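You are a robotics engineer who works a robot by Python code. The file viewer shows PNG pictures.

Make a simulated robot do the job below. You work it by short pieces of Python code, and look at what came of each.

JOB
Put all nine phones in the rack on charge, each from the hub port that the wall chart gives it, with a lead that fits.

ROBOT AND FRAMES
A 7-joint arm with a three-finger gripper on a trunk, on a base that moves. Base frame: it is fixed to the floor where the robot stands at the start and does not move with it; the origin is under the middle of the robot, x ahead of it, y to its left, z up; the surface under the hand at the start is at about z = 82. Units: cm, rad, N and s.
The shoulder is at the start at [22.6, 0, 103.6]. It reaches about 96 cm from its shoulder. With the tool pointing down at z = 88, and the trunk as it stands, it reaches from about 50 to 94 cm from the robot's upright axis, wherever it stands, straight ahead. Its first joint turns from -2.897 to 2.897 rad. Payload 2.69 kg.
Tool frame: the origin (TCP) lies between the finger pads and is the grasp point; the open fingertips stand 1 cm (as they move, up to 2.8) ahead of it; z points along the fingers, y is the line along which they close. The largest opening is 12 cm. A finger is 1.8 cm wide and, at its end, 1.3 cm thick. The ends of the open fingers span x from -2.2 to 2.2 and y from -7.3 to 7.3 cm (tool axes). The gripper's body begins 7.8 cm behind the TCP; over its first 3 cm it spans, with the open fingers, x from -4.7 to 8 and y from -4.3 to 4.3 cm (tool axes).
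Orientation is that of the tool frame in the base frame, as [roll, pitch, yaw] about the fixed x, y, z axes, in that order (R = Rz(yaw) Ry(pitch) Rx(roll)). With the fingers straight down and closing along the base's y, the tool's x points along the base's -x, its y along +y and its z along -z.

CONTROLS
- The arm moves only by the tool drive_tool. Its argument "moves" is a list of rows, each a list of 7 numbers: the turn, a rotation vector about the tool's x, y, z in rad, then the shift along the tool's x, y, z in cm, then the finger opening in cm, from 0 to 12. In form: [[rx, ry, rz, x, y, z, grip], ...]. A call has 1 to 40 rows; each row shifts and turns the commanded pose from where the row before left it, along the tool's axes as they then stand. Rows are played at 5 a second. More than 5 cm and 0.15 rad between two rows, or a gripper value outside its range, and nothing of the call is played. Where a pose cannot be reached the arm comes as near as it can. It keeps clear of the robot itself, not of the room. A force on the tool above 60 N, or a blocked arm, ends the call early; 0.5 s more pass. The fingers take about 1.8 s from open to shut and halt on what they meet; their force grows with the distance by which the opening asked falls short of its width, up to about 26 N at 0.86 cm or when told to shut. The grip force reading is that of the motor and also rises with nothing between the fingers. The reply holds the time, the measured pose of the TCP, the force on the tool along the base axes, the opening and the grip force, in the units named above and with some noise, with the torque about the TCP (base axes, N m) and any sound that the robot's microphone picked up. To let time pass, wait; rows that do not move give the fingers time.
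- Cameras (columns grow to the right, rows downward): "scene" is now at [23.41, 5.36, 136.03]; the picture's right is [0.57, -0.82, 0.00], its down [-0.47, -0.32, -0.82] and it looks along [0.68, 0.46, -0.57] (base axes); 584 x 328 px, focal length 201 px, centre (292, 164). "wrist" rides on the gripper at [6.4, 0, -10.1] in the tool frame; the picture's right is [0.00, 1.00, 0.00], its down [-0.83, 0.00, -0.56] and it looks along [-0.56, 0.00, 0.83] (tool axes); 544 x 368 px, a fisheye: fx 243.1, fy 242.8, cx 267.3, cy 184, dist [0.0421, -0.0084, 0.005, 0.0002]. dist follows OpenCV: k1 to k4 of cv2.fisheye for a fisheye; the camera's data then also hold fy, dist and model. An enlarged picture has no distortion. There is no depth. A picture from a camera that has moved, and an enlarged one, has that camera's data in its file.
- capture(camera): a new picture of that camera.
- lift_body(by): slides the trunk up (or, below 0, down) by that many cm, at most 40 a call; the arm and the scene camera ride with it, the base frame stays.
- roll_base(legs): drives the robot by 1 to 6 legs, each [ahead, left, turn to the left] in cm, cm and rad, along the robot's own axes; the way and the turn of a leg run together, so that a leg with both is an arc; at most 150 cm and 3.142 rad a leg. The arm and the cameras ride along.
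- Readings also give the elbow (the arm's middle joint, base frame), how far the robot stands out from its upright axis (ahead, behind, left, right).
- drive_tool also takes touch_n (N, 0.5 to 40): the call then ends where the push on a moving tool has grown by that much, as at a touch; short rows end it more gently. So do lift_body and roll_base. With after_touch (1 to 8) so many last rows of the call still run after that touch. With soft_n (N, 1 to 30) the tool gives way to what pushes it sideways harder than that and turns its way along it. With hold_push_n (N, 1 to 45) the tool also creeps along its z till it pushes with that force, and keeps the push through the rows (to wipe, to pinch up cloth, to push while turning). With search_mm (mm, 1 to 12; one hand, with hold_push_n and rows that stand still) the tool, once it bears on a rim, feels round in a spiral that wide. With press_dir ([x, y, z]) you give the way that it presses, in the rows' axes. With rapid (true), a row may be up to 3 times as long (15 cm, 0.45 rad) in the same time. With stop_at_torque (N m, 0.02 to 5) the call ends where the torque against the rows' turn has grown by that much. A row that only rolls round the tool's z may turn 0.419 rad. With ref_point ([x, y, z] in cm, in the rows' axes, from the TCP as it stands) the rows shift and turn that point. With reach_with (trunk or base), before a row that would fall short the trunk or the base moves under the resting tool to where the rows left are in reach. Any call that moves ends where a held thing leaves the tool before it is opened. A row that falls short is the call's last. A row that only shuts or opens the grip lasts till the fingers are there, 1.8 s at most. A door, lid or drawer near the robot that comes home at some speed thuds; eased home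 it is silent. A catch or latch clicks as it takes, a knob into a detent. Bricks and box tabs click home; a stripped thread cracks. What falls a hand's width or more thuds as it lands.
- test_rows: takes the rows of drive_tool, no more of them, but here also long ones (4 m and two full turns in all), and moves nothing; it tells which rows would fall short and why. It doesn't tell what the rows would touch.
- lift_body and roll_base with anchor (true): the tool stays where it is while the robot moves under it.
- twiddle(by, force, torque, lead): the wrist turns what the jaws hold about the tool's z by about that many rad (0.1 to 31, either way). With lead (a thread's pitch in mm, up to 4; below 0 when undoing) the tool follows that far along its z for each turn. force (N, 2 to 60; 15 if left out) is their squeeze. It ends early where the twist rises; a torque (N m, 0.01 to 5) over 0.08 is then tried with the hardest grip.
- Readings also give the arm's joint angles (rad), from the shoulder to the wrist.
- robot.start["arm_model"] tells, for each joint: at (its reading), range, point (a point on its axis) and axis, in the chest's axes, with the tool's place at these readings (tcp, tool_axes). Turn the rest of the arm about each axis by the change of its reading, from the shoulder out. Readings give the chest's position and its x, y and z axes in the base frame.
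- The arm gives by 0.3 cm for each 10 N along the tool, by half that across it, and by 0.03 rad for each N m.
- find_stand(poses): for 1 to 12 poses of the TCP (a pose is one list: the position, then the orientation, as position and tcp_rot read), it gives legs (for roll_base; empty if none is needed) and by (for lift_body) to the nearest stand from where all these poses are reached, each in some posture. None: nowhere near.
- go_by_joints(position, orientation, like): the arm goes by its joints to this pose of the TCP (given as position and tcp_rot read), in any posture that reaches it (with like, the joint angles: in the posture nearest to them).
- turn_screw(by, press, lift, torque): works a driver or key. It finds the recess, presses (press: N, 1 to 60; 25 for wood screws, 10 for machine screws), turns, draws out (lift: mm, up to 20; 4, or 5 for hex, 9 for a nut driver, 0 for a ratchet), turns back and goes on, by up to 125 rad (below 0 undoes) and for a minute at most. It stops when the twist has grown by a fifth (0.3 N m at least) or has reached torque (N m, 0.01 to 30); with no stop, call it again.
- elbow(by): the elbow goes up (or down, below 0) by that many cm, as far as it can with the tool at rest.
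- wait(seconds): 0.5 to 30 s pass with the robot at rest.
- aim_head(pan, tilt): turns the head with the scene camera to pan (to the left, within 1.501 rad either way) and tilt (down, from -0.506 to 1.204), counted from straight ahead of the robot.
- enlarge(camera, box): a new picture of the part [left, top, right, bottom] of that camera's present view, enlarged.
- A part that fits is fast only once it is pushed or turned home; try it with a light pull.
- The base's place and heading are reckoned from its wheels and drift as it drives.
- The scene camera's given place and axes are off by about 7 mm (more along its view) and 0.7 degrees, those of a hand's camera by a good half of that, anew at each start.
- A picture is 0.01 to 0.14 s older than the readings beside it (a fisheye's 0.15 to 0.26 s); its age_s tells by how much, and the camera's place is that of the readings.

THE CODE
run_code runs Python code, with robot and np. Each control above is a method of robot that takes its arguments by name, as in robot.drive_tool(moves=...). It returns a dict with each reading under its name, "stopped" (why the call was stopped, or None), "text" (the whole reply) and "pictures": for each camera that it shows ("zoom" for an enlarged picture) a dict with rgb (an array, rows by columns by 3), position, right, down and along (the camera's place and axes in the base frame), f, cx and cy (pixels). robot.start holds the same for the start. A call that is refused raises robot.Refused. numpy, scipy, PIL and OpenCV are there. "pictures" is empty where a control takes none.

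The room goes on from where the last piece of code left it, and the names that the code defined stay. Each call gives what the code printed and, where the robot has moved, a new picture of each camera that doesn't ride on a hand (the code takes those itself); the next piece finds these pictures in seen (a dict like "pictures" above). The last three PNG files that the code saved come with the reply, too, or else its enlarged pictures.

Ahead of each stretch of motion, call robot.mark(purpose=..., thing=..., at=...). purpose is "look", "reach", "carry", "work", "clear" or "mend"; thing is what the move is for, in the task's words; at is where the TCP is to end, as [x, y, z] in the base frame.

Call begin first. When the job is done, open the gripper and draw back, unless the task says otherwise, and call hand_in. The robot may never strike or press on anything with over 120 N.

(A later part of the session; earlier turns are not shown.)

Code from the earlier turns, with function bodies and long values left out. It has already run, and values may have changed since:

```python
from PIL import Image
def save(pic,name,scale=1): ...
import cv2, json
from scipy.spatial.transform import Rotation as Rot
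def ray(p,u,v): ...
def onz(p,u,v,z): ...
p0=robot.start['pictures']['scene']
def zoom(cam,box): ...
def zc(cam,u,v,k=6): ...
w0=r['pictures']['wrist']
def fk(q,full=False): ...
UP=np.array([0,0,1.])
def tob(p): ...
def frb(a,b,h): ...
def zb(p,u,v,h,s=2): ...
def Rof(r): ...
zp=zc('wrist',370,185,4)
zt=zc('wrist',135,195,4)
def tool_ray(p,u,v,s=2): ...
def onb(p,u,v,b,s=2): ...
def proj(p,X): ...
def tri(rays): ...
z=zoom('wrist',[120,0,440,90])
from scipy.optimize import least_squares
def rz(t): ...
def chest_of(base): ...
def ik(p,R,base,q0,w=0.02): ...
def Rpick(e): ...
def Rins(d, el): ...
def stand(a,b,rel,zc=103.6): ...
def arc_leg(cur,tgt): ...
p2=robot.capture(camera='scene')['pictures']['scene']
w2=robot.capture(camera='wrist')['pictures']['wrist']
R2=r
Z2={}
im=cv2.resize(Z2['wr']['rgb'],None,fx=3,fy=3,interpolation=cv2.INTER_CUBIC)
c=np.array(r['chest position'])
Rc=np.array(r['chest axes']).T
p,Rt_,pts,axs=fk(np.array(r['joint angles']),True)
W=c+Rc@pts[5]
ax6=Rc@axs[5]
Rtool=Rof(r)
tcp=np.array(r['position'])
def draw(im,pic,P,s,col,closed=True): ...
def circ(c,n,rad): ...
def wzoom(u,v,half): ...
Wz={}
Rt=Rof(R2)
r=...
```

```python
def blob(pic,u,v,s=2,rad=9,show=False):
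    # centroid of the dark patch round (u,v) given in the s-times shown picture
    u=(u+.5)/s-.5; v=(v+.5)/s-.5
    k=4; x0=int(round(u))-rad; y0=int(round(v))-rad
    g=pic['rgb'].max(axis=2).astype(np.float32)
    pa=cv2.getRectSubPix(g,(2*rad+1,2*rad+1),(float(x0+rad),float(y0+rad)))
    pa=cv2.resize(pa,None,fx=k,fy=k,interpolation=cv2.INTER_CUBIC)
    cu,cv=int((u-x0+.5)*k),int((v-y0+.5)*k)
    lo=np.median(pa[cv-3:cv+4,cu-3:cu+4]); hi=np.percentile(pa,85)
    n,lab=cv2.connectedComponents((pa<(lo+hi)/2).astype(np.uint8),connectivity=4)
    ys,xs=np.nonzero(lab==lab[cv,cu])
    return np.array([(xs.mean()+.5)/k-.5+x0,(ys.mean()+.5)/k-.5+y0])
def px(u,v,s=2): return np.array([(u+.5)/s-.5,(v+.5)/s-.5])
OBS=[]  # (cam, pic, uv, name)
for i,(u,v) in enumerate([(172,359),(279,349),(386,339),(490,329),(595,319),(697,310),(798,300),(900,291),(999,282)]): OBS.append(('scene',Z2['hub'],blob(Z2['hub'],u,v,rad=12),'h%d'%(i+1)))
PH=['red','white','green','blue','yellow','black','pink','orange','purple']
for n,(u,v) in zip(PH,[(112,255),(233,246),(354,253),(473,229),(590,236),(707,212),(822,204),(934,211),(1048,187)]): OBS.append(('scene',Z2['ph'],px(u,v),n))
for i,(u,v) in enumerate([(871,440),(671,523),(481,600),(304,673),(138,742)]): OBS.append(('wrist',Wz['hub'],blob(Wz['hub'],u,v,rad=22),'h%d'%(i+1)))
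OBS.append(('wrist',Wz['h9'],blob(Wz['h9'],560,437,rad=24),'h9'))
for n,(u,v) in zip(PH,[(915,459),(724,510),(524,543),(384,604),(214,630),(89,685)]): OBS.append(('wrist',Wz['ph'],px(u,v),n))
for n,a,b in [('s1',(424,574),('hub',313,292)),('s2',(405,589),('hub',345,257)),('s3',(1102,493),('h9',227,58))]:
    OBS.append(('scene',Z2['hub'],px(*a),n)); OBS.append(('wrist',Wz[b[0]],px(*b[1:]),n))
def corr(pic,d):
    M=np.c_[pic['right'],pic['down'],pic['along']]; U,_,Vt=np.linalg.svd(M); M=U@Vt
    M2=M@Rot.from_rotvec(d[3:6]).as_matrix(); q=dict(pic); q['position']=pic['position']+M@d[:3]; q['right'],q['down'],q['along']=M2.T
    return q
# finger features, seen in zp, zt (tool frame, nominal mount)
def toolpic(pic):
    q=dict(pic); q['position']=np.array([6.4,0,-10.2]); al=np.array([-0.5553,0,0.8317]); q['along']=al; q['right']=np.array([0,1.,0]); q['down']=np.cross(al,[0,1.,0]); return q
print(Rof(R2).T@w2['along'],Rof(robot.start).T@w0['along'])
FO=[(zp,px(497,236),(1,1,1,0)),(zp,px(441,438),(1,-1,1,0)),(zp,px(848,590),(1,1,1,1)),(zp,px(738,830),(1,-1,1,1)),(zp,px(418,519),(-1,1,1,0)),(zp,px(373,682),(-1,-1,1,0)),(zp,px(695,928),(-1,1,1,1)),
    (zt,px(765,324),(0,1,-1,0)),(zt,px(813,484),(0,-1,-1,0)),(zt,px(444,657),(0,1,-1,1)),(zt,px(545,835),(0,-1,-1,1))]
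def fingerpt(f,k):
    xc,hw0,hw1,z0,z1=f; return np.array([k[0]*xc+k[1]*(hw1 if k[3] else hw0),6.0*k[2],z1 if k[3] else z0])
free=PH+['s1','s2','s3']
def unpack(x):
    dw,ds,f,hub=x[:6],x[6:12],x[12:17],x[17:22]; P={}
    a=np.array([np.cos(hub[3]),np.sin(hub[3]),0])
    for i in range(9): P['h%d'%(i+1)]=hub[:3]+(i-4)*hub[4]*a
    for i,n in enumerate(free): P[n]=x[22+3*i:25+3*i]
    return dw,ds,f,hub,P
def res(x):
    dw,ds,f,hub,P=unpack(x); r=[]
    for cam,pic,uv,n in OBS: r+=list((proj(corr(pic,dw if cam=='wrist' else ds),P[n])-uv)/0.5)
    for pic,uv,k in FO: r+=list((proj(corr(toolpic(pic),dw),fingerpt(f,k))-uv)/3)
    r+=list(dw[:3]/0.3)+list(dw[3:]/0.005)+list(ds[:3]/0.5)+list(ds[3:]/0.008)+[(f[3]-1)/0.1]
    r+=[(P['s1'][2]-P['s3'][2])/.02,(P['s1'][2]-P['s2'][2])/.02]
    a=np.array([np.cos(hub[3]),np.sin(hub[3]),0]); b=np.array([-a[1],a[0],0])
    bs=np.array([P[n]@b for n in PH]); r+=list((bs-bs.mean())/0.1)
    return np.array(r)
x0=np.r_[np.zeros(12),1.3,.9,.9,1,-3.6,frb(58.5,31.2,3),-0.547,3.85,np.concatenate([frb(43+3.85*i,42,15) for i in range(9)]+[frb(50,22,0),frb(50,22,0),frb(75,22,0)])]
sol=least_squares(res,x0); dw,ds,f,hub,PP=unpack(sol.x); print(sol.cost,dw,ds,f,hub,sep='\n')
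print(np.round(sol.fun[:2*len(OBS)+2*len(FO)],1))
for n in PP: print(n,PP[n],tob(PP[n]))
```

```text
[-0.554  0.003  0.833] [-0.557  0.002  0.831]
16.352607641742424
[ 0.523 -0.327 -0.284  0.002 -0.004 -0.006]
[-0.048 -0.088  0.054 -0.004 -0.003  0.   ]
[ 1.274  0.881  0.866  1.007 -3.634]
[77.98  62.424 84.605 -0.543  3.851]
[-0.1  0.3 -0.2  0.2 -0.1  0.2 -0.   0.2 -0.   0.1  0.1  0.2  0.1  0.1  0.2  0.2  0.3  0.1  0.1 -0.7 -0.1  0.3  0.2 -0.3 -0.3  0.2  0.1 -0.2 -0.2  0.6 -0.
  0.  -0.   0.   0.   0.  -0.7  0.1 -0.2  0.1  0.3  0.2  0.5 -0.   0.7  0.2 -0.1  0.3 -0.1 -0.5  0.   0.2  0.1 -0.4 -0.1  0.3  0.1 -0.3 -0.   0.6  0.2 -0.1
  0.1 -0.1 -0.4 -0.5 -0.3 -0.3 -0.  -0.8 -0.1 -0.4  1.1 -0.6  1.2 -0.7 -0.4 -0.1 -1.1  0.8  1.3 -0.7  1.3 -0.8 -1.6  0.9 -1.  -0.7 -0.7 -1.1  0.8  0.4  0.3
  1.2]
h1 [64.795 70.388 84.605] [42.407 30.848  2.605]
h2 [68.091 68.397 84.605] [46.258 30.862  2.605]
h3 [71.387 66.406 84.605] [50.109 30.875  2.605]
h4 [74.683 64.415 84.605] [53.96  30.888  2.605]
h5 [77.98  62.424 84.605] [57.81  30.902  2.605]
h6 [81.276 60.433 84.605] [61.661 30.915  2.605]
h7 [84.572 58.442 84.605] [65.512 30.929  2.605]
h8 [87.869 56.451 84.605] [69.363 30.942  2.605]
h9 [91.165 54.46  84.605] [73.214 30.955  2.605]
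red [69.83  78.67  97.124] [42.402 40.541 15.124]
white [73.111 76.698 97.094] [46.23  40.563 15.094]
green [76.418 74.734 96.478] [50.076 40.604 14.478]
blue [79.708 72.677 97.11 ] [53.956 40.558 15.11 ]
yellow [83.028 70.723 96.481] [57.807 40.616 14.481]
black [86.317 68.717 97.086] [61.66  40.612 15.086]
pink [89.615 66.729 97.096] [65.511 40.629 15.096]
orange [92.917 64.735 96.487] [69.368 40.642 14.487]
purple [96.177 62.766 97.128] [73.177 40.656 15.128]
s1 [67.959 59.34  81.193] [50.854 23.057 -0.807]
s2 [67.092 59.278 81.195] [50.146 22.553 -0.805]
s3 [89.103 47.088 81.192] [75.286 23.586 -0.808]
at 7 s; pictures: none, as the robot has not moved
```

```python
DW,DS=dw.copy(),ds.copy()
ZT=81.2
A=np.array([np.cos(hub[3]),np.sin(hub[3]),0]); B=np.array([-A[1],A[0],0]); O=np.r_[hub[:2],ZT]-58*A-31*B
def cs(p): return corr(p,DS)
def cw(p): return corr(p,DW)
def zb(p,u,v,h,s=2): return tob(onz(p,*px(u,v,s),ZT+h))
for n in ['h1','h9']+PH: print(n,tob(PP[n]))
H=cs(Z2['hub'])
print('hub bottom',zb(H,104,509,0),zb(H,1090,410,0),'top',zb(H,91,452,3.4),zb(H,1103,354,3.4),zb(H,98,326,3.4),zb(H,1051,241,3.4))
print('rack bottom',zb(H,121,311,0),zb(H,1008,232,0))
X,e=tri([ray(H,*px(93,186)),ray(cw(Wz['ph']),*px(680,133))]); print('rack top',tob(X),e)
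print('wall',zb(H,0,139,0),zb(H,88,133,0),zb(H,1040,52,0),zb(H,1160,42,0),zb(cw(Wz['h9']),615,935,0),zb(cw(Wz['ph']),1080,42,0))
X,e=tri([ray(cs(Z2['ph']),*px(185,25)),ray(cw(Wz['ph']),*px(925,769))]); print('chart corner',tob(X),e)
Pq=cs(Z2['ph']); print('red top',zb(Pq,90,327,15.9),zb(Pq,128,325,15.9),zb(Pq,102,196,15.9),zb(Pq,135,194,15.9))
print('green top',zb(Pq,339,298,15.3),zb(Pq,379,296,15.3),zb(Pq,334,217,15.3))
print('port h9',[zb(cw(Wz['h9']),u,v,3.4) for u,v in [(530,416),(563,404),(591,458),(556,472)]])
def at(pic,X,half,cam):
    uv=proj(pic,X)
    return wzoom(uv[0],uv[1],half) if cam=='wrist' else zc('scene',uv[0],uv[1],6)
Wz['A']=at(cw(w2),frb(89.5,4.5,0.5),20,'wrist'); Wz['C']=at(cw(w2),frb(64,1.5,0.5),20,'wrist'); Wz['K']=at(cw(w2),frb(66,8,0.5),20,'wrist')
for n,k in zip('abc','ACK'): save(Wz[k],n+'.png',2)
```

```text
h1 [42.596 31.     3.405]
h9 [73.404 31.     3.405]
red [42.625 40.692 15.924]
white [46.453 40.701 15.894]
green [50.299 40.729 15.278]
blue [54.179 40.67  15.91 ]
yellow [58.03  40.714 15.281]
black [61.883 40.697 15.886]
pink [65.734 40.7   15.896]
orange [69.591 40.7   15.287]
purple [73.4   40.7   15.928]
hub bottom [39.868 27.244  0.   ] [76.307 27.258  0.   ] top [39.975 27.154  3.4  ] [76.044 27.134  3.4  ] [39.864 32.916  3.4  ] [76.041 32.817  3.4  ]
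rack bottom [39.985 36.677  0.   ] [76.152 36.602  0.   ]
rack top [40.182 35.982  7.609] [0.022, 0.022]
wall [34.215 47.438  0.   ] [38.01  47.359  0.   ] [81.209 47.572  0.   ] [86.959 47.586 -0.   ] [77.157 47.786  0.   ] [19.998 48.169  0.   ]
chart corner [45.318 47.558 20.091] [0.008, 0.008]
red top [42.126 37.004 15.9  ] [43.275 36.962 15.9  ] [42.133 44.083 15.9  ] [43.216 44.066 15.9  ]
green top [49.718 38.328 15.3  ] [50.978 38.278 15.3  ] [49.716 42.792 15.3  ]
port h9 [array([73.653, 30.307,  3.4  ]), array([73.1  , 30.341,  3.4  ]), array([73.092, 31.678,  3.4  ]), array([73.698, 31.672,  3.4  ])]
at 7 s; pictures: a.png, b.png, c.png
```

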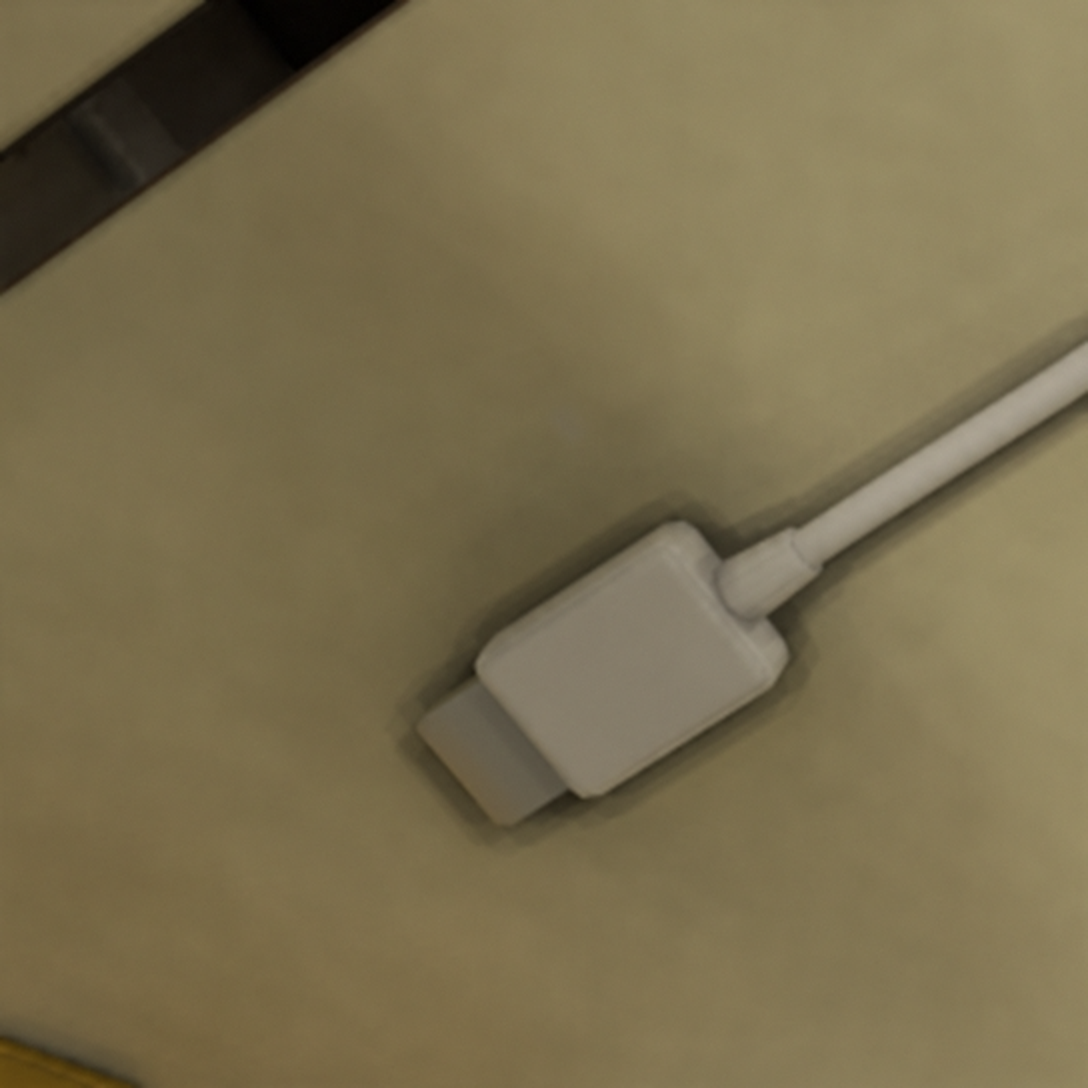

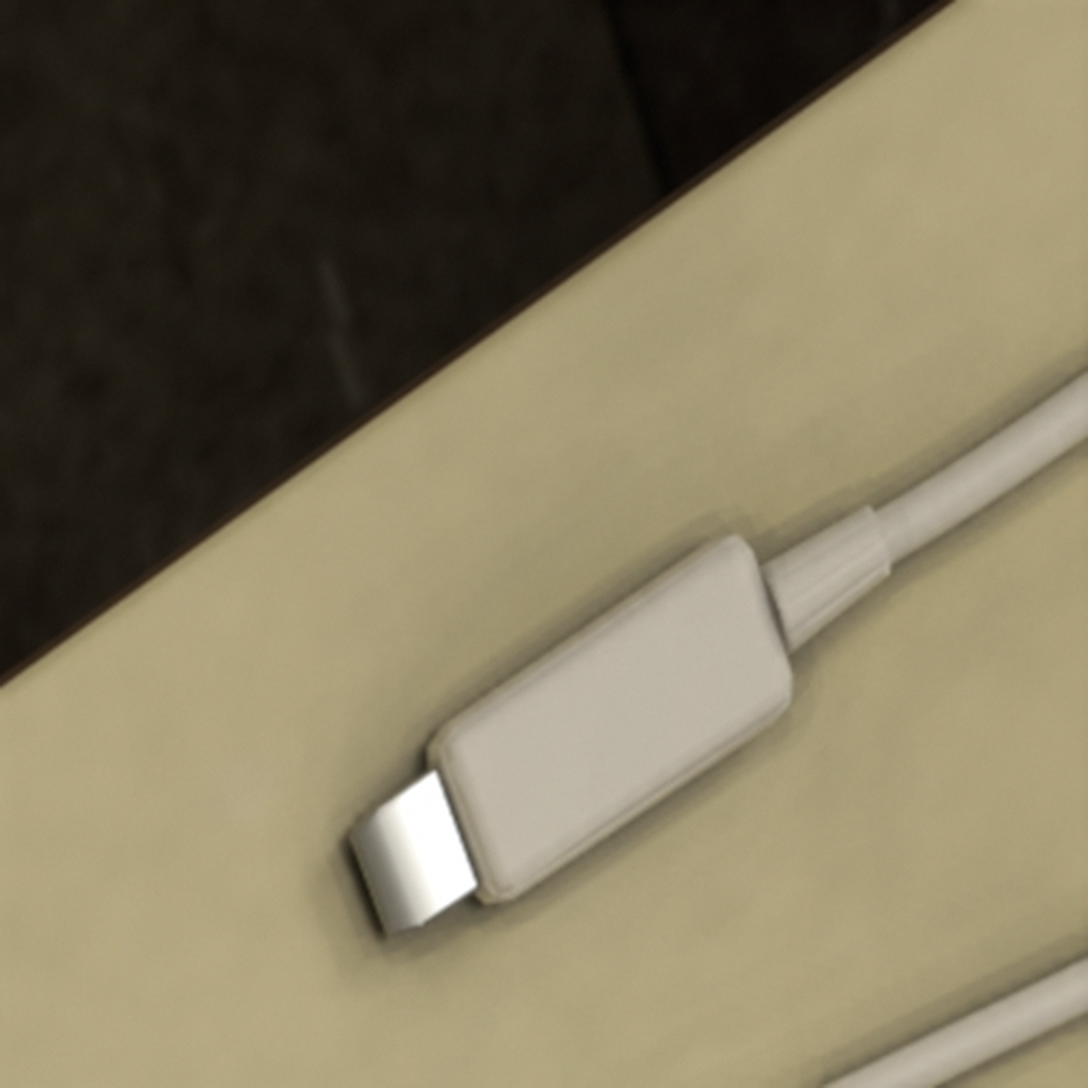

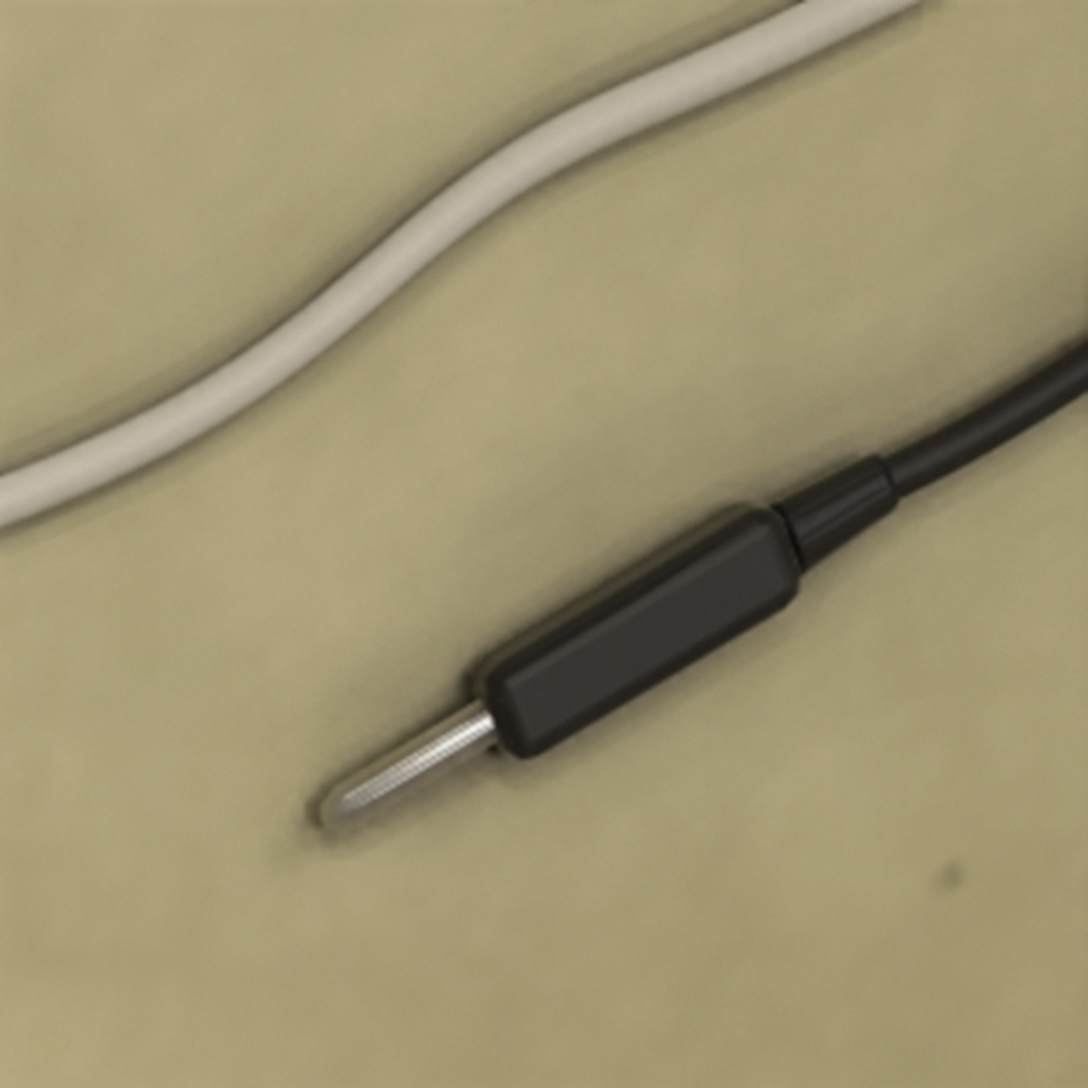

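```python
np.set_printoptions(precision=2)
p=cw(Wz['A']); print('A body top',[zb(p,u,v,0.8) for u,v in [(474,668),(585,800),(778,680),(665,540)]],'tip',[zb(p,u,v,0.5) for u,v in [(416,728),(503,827)]],'relief',zb(p,810,548,.4),'rear bottom',zb(p,790,655,0),zb(p,683,520,0))
p=cw(Wz['C']); print('C body top',[zb(p,u,v,0.5) for u,v in [(426,750),(488,908),(797,700),(738,530)]],'tip',[zb(p,u,v,0.4) for u,v in [(352,832),(390,935),(435,771),(476,888)]],'relief',zb(p,882,538,.4))
p=cw(Wz['K']); print('K body',[zb(p,u,v,0.5) for u,v in [(478,678),(520,765),(808,590),(768,498)]],'tip',zb(p,322,817,0.4),zb(p,482,702,.4),zb(p,495,737,.4),'relief',zb(p,890,476,.4))
Z2['A']=zoom('scene',[150,290,200,320]); Z2['C']=zoom('scene',[315,245,365,295]);
Z2['far']=zoom('scene',[335,160,395,195])
save(Z2['A'],'a.png',2); save(Z2['C'],'b.png',2); save(Z2['far'],'c.png',2)
print(Z2['A']['f'],Z2['C']['f'])
```

```text
A body top [array([90.71,  4.84,  0.8 ]), array([90.69,  6.33,  0.8 ]), array([88.4 ,  6.34,  0.8 ]), array([88.43,  4.81,  0.8 ])] tip [array([91.72,  5.04,  0.5 ]), array([91.69,  6.19,  0.5 ])] relief [87.53  5.59  0.4 ] rear bottom [88.51  6.34  0.  ] [88.53  4.85  0.  ]
C body top [array([64.93,  2.09,  0.5 ]), array([64.9,  3.2,  0.5]), array([62.5,  3.2,  0.5]), array([62.53,  2.06,  0.5 ])] tip [array([65.57,  2.27,  0.4 ]), array([65.57,  2.99,  0.4 ]), array([64.9 ,  2.25,  0.4 ]), array([64.91,  3.05,  0.4 ])] relief [61.64  2.64  0.4 ]
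K body [array([66.54,  8.51,  0.5 ]), array([66.49,  9.27,  0.5 ]), array([64.11,  9.25,  0.5 ]), array([64.16,  8.48,  0.5 ])] tip [67.97  8.83  0.4 ] [66.56  8.71  0.4 ] [66.57  9.    0.4 ] relief [63.28  8.84  0.4 ]
2195.6 1317.4
at 7 s; pictures: a.png, b.png, c.png
```

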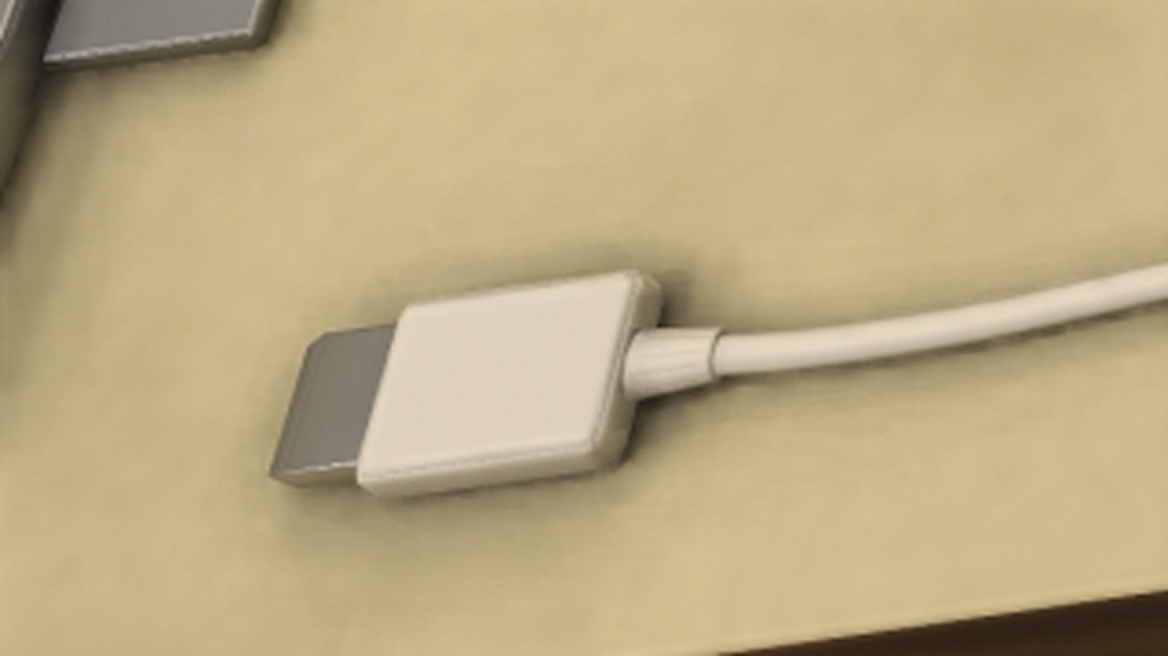

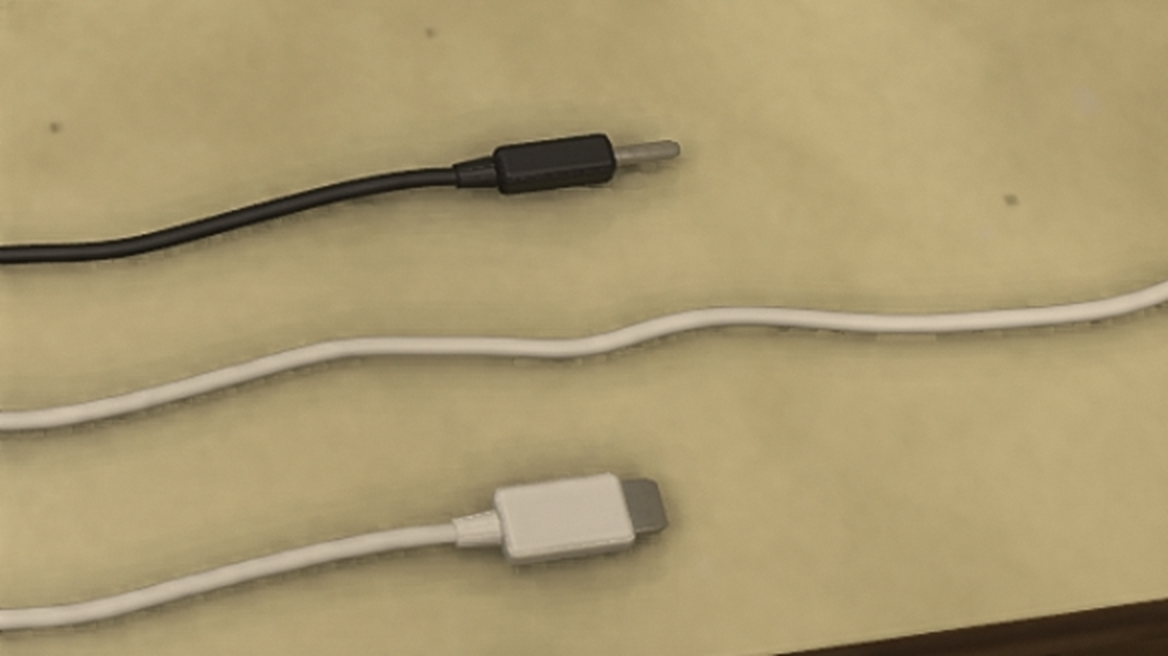

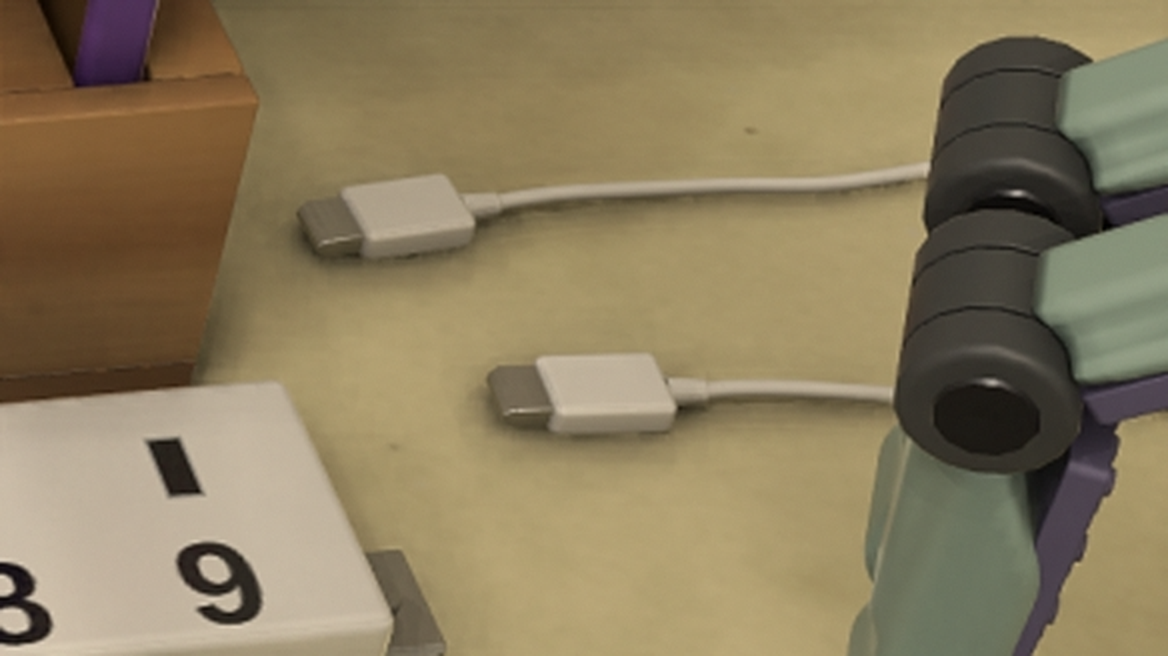

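```python
BASE=(29.7,14.3,0.484,103.6)
def base_of(r):
    c=np.array(r['chest position']); ax=np.array(r['chest axes'][0]); h=np.arctan2(ax[1],ax[0]); return (c[0]-12.5*np.cos(h),c[1]-12.5*np.sin(h),h,c[2])
BASE=base_of(R2); print(BASE,tob([BASE[0],BASE[1],ZT]))
def dirv(al): return np.cos(al)*A+np.sin(al)*B
def Rpk(al,th): return Rins(dirv(al),np.pi/2-th)     # plug points along azimuth al; hand leans back by th
c2=cs(p2)
for n,(u,v) in dict(W1A=(340,615),W1C=(678,568),K1A=(372,552),K1B=(676,515),W2C=(572,556),W2A=(862,517),W3C=(565,491),W3A=(816,443),K2A=(486,468),K2B=(741,438),K3A=(666,430),K3B=(893,406),W4C=(737,408),W5A=(731,361),W6A=(712,342),tray1=(908,432),tray2=(976,468),tray3=(953,524),tray4=(877,484)).items(): print(n,zb(c2,u,v,0.6))
print('ledge',[tob(tri([ray(c2,*px(*a)),ray(cs(p0),*px(*b))])[0]) for a,b in [((445,235),(409,203))]])
QF=np.array([0.5,1.7,-1.4,1.9,2.0,-1.5,0.5])
tests={'W1':(frb(27,2.7,2.8),Rpk(np.pi,.1)),'K1':(frb(28,8.8,2.8),Rpk(np.pi,.1)),'K2':(frb(41,18,2.8),Rpk(np.pi,.1)),'W2':(frb(89,5.4,2.8),Rpk(0,.1)),'W3':(frb(89,16.4,2.8),Rpk(0,.1)),'W4':(frb(118,23.7,2.8),Rpk(0,.1)),'W6':(frb(82,39.3,2.8),Rpk(np.pi,.1)),
 'loose':(frb(100,30,2.8),Rpk(0,.05)),'C1':(frb(60,8,2.8),Rpk(-.6,.05)),'C2':(frb(52,5.6,2.8),Rpk(np.pi,.05))}
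for n,(a,b,h) in dict(h1=(42.6,31,5.5),h9=(73.4,31,5.5),red=(42.6,40.7,18),pink=(65.7,40.7,18),pur=(73.4,40.7,18)).items():
    R=Rins(-A,0.3); tests[n]=(frb(a,b,h)-2.3*R[:,2],R)
for n,(p,R) in tests.items():
    best=None
    for q7 in (-2,0,2):
        q0=QF.copy(); q0[6]=q7; q,e=ik(p,R,BASE,q0,w=np.array([.01,.03,.03,.01,.01,.01,.001]))
        if best is None or e<best[1]-0.01: best=(q,e)
    q,e=best; c,Rc=chest_of(BASE); print('  ',n,q,round(e,2),'elbow',tob(c+Rc@fk(q,True)[2][3]))
```

```text
(np.float64(29.98494511719167), np.float64(14.29497115738541), np.float64(0.4838631406575984), np.float64(103.61)) [ 41.8  -35.01   0.  ]
W1A [25.25  2.62  0.6 ]
W1C [63.79  2.66  0.6 ]
K1A [27.01  8.92  0.6 ]
K1B [65.37  8.78  0.6 ]
W2C [51.36  5.5   0.6 ]
W2A [89.37  5.59  0.6 ]
W3C [51.2  13.78  0.6 ]
W3A [89.45 16.67  0.6 ]
K2A [40.22 18.56  0.6 ]
K2B [78.57 18.88  0.6 ]
K3A [67.6  21.66  0.6 ]
K3B [105.73  21.64   0.6 ]
W4C [80.24 24.35  0.6 ]
W5A [83.4  34.63  0.6 ]
W6A [81.75 39.91  0.6 ]
tray1 [104.6   16.77   0.6 ]
tray2 [109.94  10.05   0.6 ]
tray3 [100.42   3.35   0.6 ]
tray4 [94.29  9.54  0.6 ]
ledge [array([41.41, 24.68, 34.16])]
   W1 [-0.22  1.69 -1.48  2.46  1.66 -1.45 -2.57] 0.0 elbow [61.53 19.2  26.96]
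   K1 [-0.11  1.68 -1.49  2.36  1.67 -1.46 -2.78] 0.0 elbow [65.28 18.17 26.55]
   K2 [ 0.34  1.79 -1.55  2.31  1.77 -1.34  2.99] 0.0 elbow [78.21  9.34 30.46]
   W2 [ 1.56  1.67 -1.51  2.18  1.58 -1.57 -1.49] 0.0 elbow [ 86.14 -30.77  26.09]
   W3 [ 1.23  1.65 -1.53  1.94  1.56 -1.6  -1.4 ] 0.0 elbow [ 89.26 -19.67  25.54]
   W4 [ 0.56  1.63 -1.68  0.2   1.63 -1.5  -2.48] 0.92 elbow [83.94  3.59 24.26]
   W6 [ 0.55  1.83 -1.85  1.21 -1.12  1.41 -1.53] 0.0 elbow [82.92  3.45 30.81]
   loose [ 0.8   1.61 -1.52  1.13  1.53 -1.62 -1.79] 0.0 elbow [87.73 -4.35 23.96]
   C1 [ 0.9   1.29 -1.33  2.56  1.68 -2.    0.14] 1.44 elbow [87.6  -7.97 13.42]
   C2 [ 0.64  1.23 -1.3   2.56  1.76 -1.99  2.96] 3.85 elbow [83.84  0.27 11.13]
   h1 [ 0.61  1.69 -1.9   1.82 -0.07  0.87 -1.78] 0.0 elbow [84.89  1.87 25.38]
   h9 [ 0.75  1.54 -1.79  1.08 -0.27  1.71 -1.84] 0.0 elbow [87.11 -2.69 20.4 ]
   red [ 0.42  1.76 -1.7   1.47 -0.08  1.09 -1.53] 0.0 elbow [80.64  7.23 28.76]
   pink [ 0.5   1.67 -1.67  0.93 -0.16  1.68 -1.62] 0.0 elbow [82.61  5.37 25.74]
   pur [ 0.33  1.69 -1.9   0.44 -0.    2.   -1.75] 0.17 elbow [78.89  9.76 25.5 ]
at 7 s; pictures: none, as the robot has not moved
```

```python
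def Rpk(al,th): return Rins(-dirv(al),np.pi/2+th)
print('shelf back',onb(c2,468,157,47.6),onb(c2,468,233,47.6))
QU=np.array([0.7,1.8,-1.2,1.9,-1.0,1.6,-1.0])
for n,(a,b,al) in dict(W1=(27,2.7,np.pi),K1=(28,8.8,np.pi),K2=(41,18,np.pi),K3=(68,21.7,np.pi),W2=(89,5.6,0),W3=(89,16.7,0),W4=(117,24,0),W6=(82,40,np.pi),C3=(52,13.8,np.pi),C2=(52,5.5,np.pi)).items():
    out=[]
    for q7 in (-2,2):
        q0=QU.copy(); q0[6]=q7; q,e=ik(frb(a,b,2.8),Rpk(al,.08),BASE,q0,w=np.array([.01,.03,.03,.01,.01,.01,.001])); out.append((round(e,2),q))
    print(n,out)
LAST=R2
def cur(): return np.array(LAST['position']),Rof(LAST)
def rows_from(poses,grips,p=None,R=None):
    if p is None: p,R=cur()
    rows=[]
    for (p1,R1),g in zip(poses,grips):
        rows.append([*map(float,Rot.from_matrix(R.T@R1).as_rotvec()),*map(float,R.T@(p1-p)),float(g)]); p,R=p1,R1
    return rows
def info(r):
    p=np.array(r['position']); R=Rof(r); Mb=np.c_[A,B,UP]
    print('t',r['time'],'stopped',r['stopped'],'| tcp',tob(p),'z',Mb.T@R[:,2],'x',Mb.T@R[:,0],'F',Mb.T@np.array(r['wrist_force']),'open',r['opening'],'gf',r['grip_force'],'q',np.array(r['joint angles']),'elbow',tob(r['elbow']))
    extra=[l for l in r['text'].split('\n') if l.split(':')[0] not in ('time','position','tcp_rot','wrist_force','torque','opening','grip_force','joint angles','elbow','trunk travel left (down, up)','robot x, y, heading','stands out','chest position','chest axes','head pan, tilt')]
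    if extra: print('   ',extra)
def drive(rows,**kw):
    global LAST
    LAST=robot.drive_tool(moves=rows,**kw); info(LAST); return LAST
from scipy.interpolate import PchipInterpolator
def path(keys,g0,step=4.0,rstep=0.13,ease=True):
    # keys: list of (position, R, grip) after the present pose; smooth curve, sampled into rows
    p,R=cur(); P=[p]+[np.array(k[0],float) for k in keys]; Rs=[R]+[k[1] for k in keys]; G=[g0]+[k[2] for k in keys]
    rv=[Rot.from_matrix(Rs[i].T@Rs[i+1]).as_rotvec() for i in range(len(keys))]
    L=np.r_[0,np.cumsum([max(np.linalg.norm(P[i+1]-P[i])/step,np.linalg.norm(rv[i])/rstep,0.3) for i in range(len(keys))])]
    Pb=np.array([tob(x) for x in P]); f=PchipInterpolator(L,Pb,axis=0)
    ss=np.linspace(0,L[-1],600)
    def pose(s):
        i=min(np.searchsorted(L,s,side='right')-1,len(keys)-1); t=(s-L[i])/(L[i+1]-L[i])
        return frb(*f(s)),Rs[i]@Rot.from_rotvec(rv[i]*t).as_matrix(),G[i]+(G[i+1]-G[i])*t
    PS=[pose(s) for s in ss]
    cost=np.r_[0,np.cumsum([max(np.linalg.norm(PS[i+1][0]-PS[i][0])/step,np.linalg.norm(Rot.from_matrix(PS[i][1].T@PS[i+1][1]).as_rotvec())/rstep,1e-6) for i in range(len(ss)-1)])]
    tot=cost[-1]
    if ease and tot>2.5:
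        n=int(np.ceil(tot-1.2)); w=np.r_[0.5,np.ones(n),0.5,0.2]
    else: w=np.ones(max(1,int(np.ceil(tot))))
    cc=np.cumsum(w)/w.sum()*tot
    out=[pose(np.interp(c,cost,ss)) for c in cc]
    return [(o[0],o[1]) for o in out],[o[2] for o in out]
def go(keys,g0,test=False,**kw):
    poses,gr=path(keys,g0,**kw); rows=rows_from(poses,gr)
    t=robot.test_rows(moves=rows[:40]); print(len(rows),'rows; test:',t['text'])
    if test: return rows
    return drive(rows)
R_=Rpk(0,np.radians(6))
rows=go([(frb(88.8,16.7,7.5),R_,2.8)],12,test=True)
```

```text
shelf back [41.39 47.6  34.23] [39.15 47.6  22.47]
W1 [(np.float64(0.0), array([-0.23,  1.71, -1.49,  2.45, -1.46,  1.45, -2.57])), (np.float64(6.51), array([-0.1 ,  2.15, -1.74,  2.33, -0.94,  0.9 ,  2.99]))]
K1 [(np.float64(0.0), array([-0.12,  1.69, -1.5 ,  2.35, -1.46,  1.46, -2.78])), (np.float64(4.32), array([-0.08,  2.15, -1.76,  2.26, -1.  ,  0.96,  2.99]))]
K2 [(np.float64(3.63), array([ 0.23,  1.52, -1.42,  2.37, -1.57,  1.7 , -2.99])), (np.float64(0.0), array([ 0.32,  1.85, -1.57,  2.31, -1.35,  1.3 ,  2.99]))]
K3 [(np.float64(13.11), array([ 0.84,  2.15, -1.91,  2.56, -2.07,  0.92, -2.99])), (np.float64(0.0), array([ 0.94,  1.65, -1.51,  2.13, -1.41,  1.54,  2.22]))]
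W2 [(np.float64(0.0), array([ 1.55,  1.66, -1.51,  2.16, -1.54,  1.58, -1.5 ])), (np.float64(0.0), array([ 1.55,  1.66, -1.51,  2.16, -1.54,  1.58, -1.5 ]))]
W3 [(np.float64(0.0), array([ 1.23,  1.63, -1.51,  1.93, -1.58,  1.62, -1.41])), (np.float64(0.0), array([ 1.23,  1.63, -1.51,  1.93, -1.58,  1.62, -1.41]))]
W4 [(np.float64(0.74), array([ 0.55,  1.61, -1.39,  0.2 , -1.79,  1.55, -2.47])), (np.float64(0.74), array([ 0.55,  1.6 , -1.29,  0.2 , -1.89,  1.56, -2.48]))]
W6 [(np.float64(12.62), array([ 0.54,  2.15, -2.56,  1.45, -2.85, -0.72, -2.51])), (np.float64(0.0), array([ 0.54,  1.55, -1.43,  1.19, -1.56,  1.68,  1.67]))]
C3 [(np.float64(6.19), array([ 0.46,  1.31, -1.3 ,  2.56, -1.54,  2.  , -2.99])), (np.float64(0.0), array([ 0.73,  1.71, -1.48,  2.49, -1.39,  1.44,  2.79]))]
C2 [(np.float64(6.0), array([ 0.47,  1.3 , -1.29,  2.56, -1.33,  2.  , -2.99])), (np.float64(3.91), array([ 0.79,  2.15, -1.59,  2.56, -1.05,  1.08,  2.61]))]
10 rows; test: every row is in reach
at 7 s; pictures: scene
```

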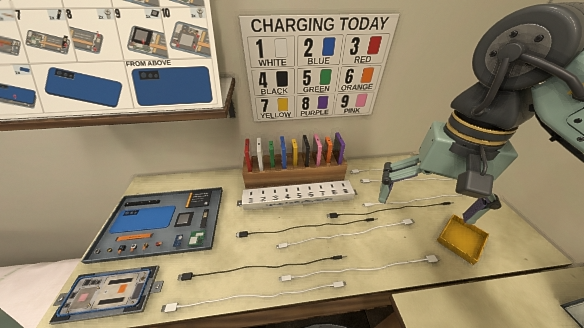

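```python
def mark(purpose,thing,at): robot.mark(purpose=purpose,thing=thing,at=[float(x) for x in at])
TH=np.radians(5)
R_=Rpk(np.radians(3),TH)
tgt=frb(88.2,16.6,3.0)-2.75*R_[:,2]
mark('reach','USB-A plug of a white lead, for hub port 1',frb(88.2,16.6,2.9))
r=go([(tgt,R_,2.8)],12)
print(tob(tgt))
w=robot.capture(camera='wrist')['pictures']['wrist']; save(w,'a.png',2)
z1=wzoom(262,150,65); save(z1,'b.png',2)
```

```text
10 rows; test: every row is in reach
t 9.5 stopped None | tcp [87.82 16.47  5.73] z [ 0.08  0.   -1.  ] x [-1.   -0.05 -0.08] F [ 0.4  -0.46 -0.2 ] open 2.76 gf 0.2 q [ 1.24  1.86 -1.59  1.95 -1.39  1.46 -1.47] elbow [ 87.99 -19.76  32.46]
    ["joints allow a turn about the tool's z of: [3.142, -1.571]"]
[87.96 16.59  5.74]
at 10 s; pictures: scene, a.png, b.png
```

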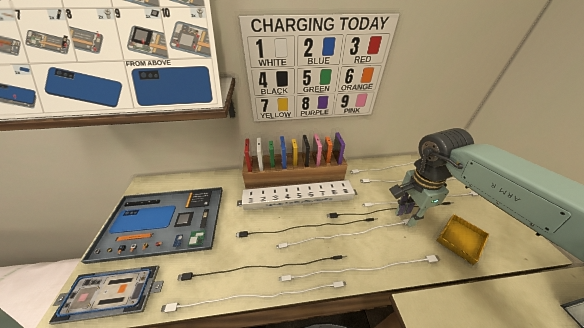

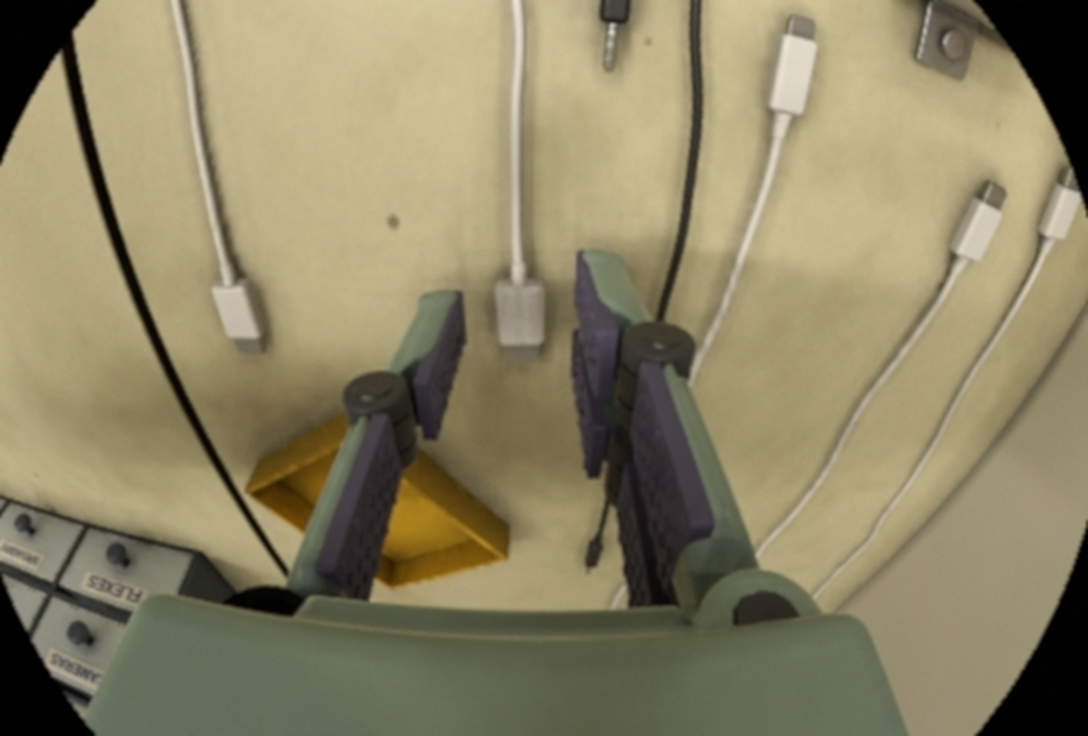

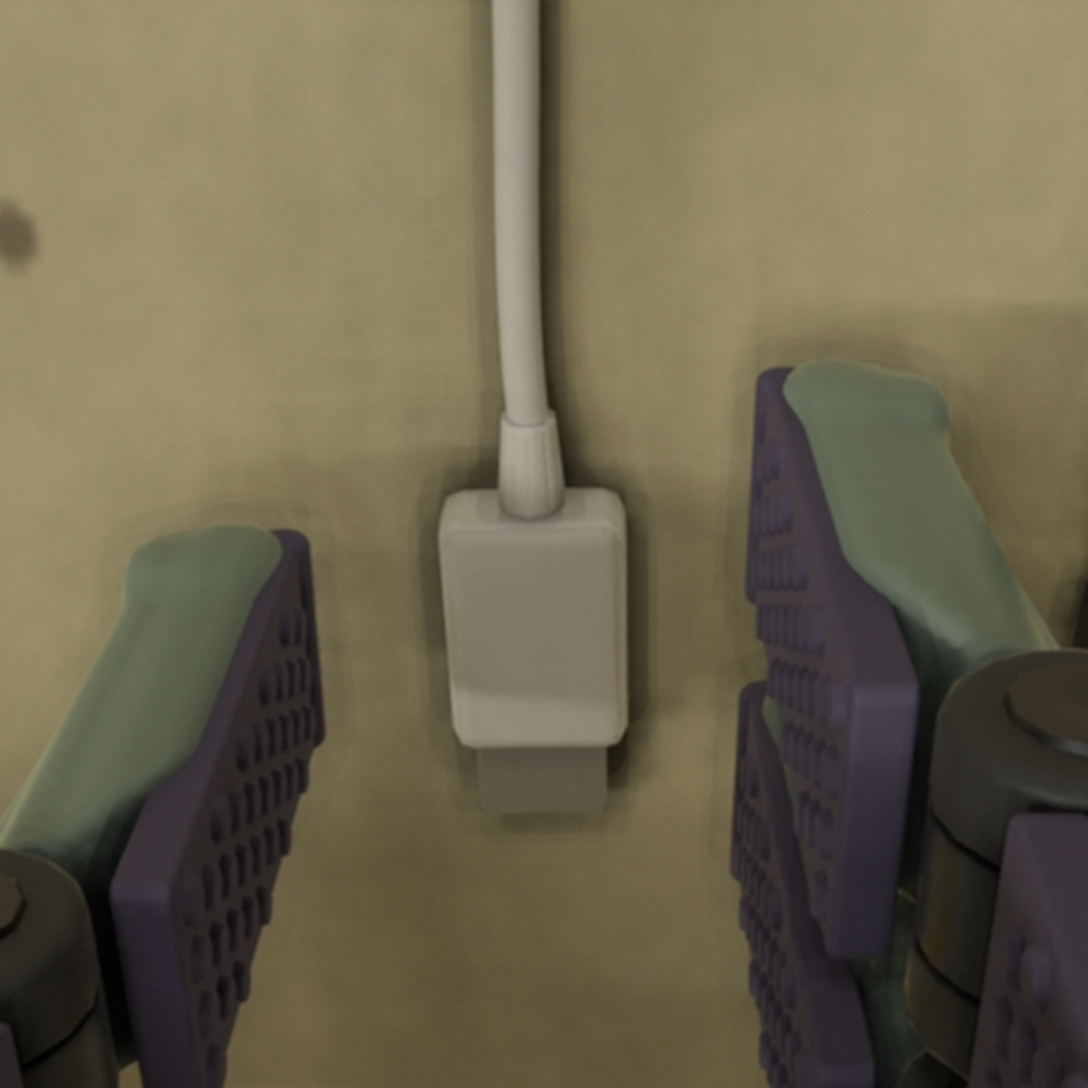

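```python
def ct(pic): return corr(toolpic(pic),DW)
def ony(p,u,v,y,s=2):
    o,d=ray(p,*px(u,v,s)); return o+d*(y-o[1])/d[1]
def onx(p,u,v,x,s=2):
    o,d=ray(p,*px(u,v,s)); return o+d*(x-o[0])/d[0]
T=ct(z1); print('cam in tool',T['position'],T['along'],T['right'])
for n,u,v,x in [('th+',309,533,.88),('th-',326,740,-.88),('thbase',168,893,.87),('r+',757,372,2.15),('r-',747,599,.39),('rbase',850,690,2.14),('f+',740,688,-.39),('f-',731,874,-2.15)]:
    print(n,onx(T,u,v,x),ony(T,u,v,-1.38 if n[0]=='t' else 1.38))
Wc=cw(z1); p,R=cur()
print('reported cam in tool',R.T@(z1['position']-p),R.T@z1['along'],R.T@z1['right'])
for n,u,v,h in [('rearL',441,535,.78),('rearR',626,532,.78),('frontL',455,745,.78),('frontR',627,743,.78),('tipL',482,812,.5),('tipR',605,810,.5),('rear bottom',535,487,0.03)]:
    X=onz(Wc,*px(u,v),ZT+h); print(n,tob(X),R.T@(X-p))
print('speck',zb(Wc,14,232,0))
zs=zc('scene',410,215,6); save(zs,'a.png',2)
```

```text
cam in tool [  6.83   0.52 -10.25] [-0.55 -0.    0.83] [0.   1.   0.01]
th+ [ 0.88 -1.65  2.77] [ 1.62 -1.38  1.15]
th- [-0.88 -1.65  2.71] [ 0.07 -1.38  1.11]
thbase [ 0.87 -1.81 -1.87] [ 1.98 -1.38 -3.43]
r+ [2.15 1.63 2.75] [ 3.21  1.38 -0.2 ]
r- [0.39 1.64 2.7 ] [ 1.9   1.38 -0.34]
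rbase [ 2.14  1.8  -1.84] [ 3.67  1.38 -4.59]
f+ [-0.39  1.63  2.72] [ 1.22  1.38 -0.18]
f- [-2.15  1.63  2.7 ] [-0.11  1.38 -0.24]
reported cam in tool [  6.32  -0.06 -10.23] [-0.56  0.    0.83] [ 0.  1. -0.]
rearL [88.56 15.61  0.78] [-0.28 -0.89  4.99]
rearR [88.43 17.23  0.78] [-0.23  0.74  4.99]
frontL [90.83 15.76  0.78] [-2.54 -0.85  5.19]
frontR [90.7  17.4   0.78] [-2.5   0.79  5.18]
tipL [91.84 16.03  0.5 ] [-3.53 -0.64  5.55]
tipR [91.73 17.25  0.5 ] [-3.49  0.59  5.55]
rear bottom [88.44 16.41  0.03] [-0.13 -0.08  5.73]
speck [86.37 11.98  0.  ]
at 10 s; pictures: a.png
```

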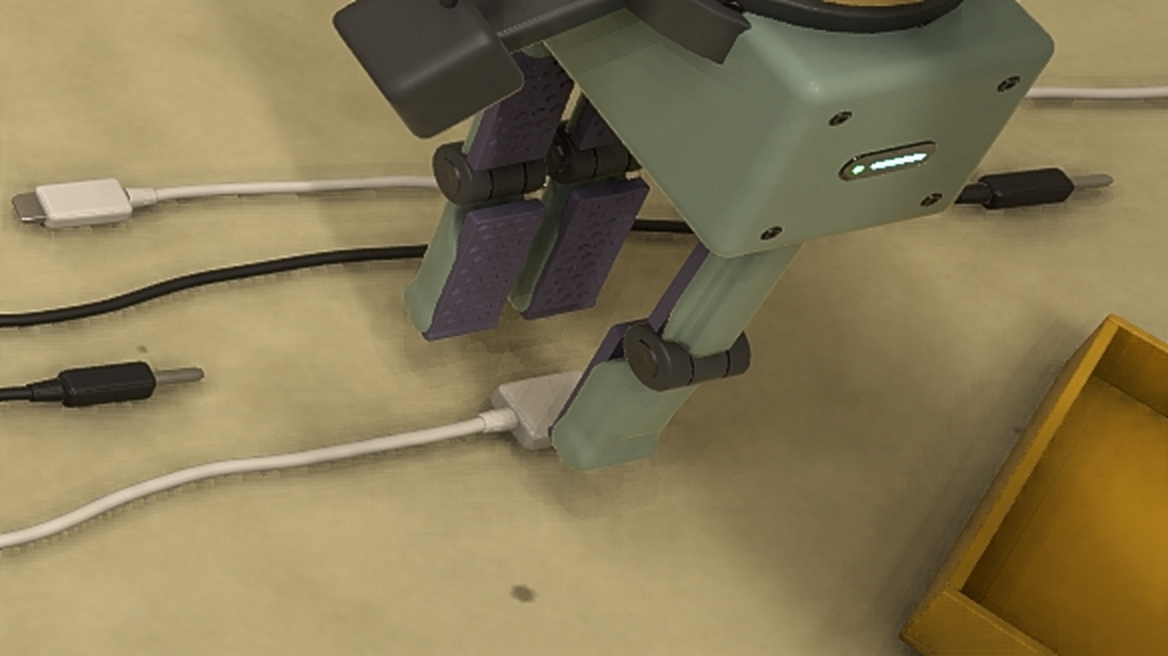

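```python
def intool(pic,p,R):
    q=dict(pic); q['position']=R.T@(pic['position']-p)
    for k in('right','down','along'): q[k]=R.T@pic[k]
    return q
Ts=intool(cs(zs),p,R)
for u,v in [(722,255),(945,213),(1054,45),(805,95)]: print('body',ony(Ts,u,v,-4.3))
for u,v in [(425,338),(497,326),(524,318),(594,306)]: print('pair tips',ony(Ts,u,v,1.64))
for u,v in [(568,468),(655,456)]: print('thumb back',ony(Ts,u,v,-2.68))
print('plug rearR',zb(cs(zs),495,385,.7),'speck',zb(cs(zs),523,593,0))
FO2=[(z1,px(309,533),(0,1,-1,0)),(z1,px(326,740),(0,-1,-1,0)),(z1,px(168,893),(0,1,-1,1)),(z1,px(757,372),(1,1,1,0)),(z1,px(747,599),(1,-1,1,0)),(z1,px(850,690),(1,1,1,1)),(z1,px(740,688),(-1,1,1,0)),(z1,px(731,874),(-1,-1,1,0)),(z1,px(830,950),(1,-1,1,1))]
OBS+= [('wrist',z1,px(14,232),'s4'),('scene',zs,px(523,593),'s4')]
# same speck and plug corners in the first wrist view
Wz['s4']=at(cw(w2),frb(88,14,0),22,'wrist'); save(Wz['s4'],'a.png',2)
```

```text
body [ 2.54 -4.3  -8.51]
body [-2.3  -4.3  -8.34]
body [ -2.18  -4.3  -13.59]
body [  2.8   -4.3  -13.62]
pair tips [1.94 1.64 3.49]
pair tips [-0.02  1.64  3.64]
pair tips [-0.71  1.64  3.53]
pair tips [-2.63  1.64  3.66]
thumb back [ 1.13 -2.68  2.75]
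thumb back [-1.18 -2.68  3.09]
plug rearR [88.1  17.31  0.7 ] speck [86.24 12.25 -0.  ]
at 10 s; pictures: a.png
```

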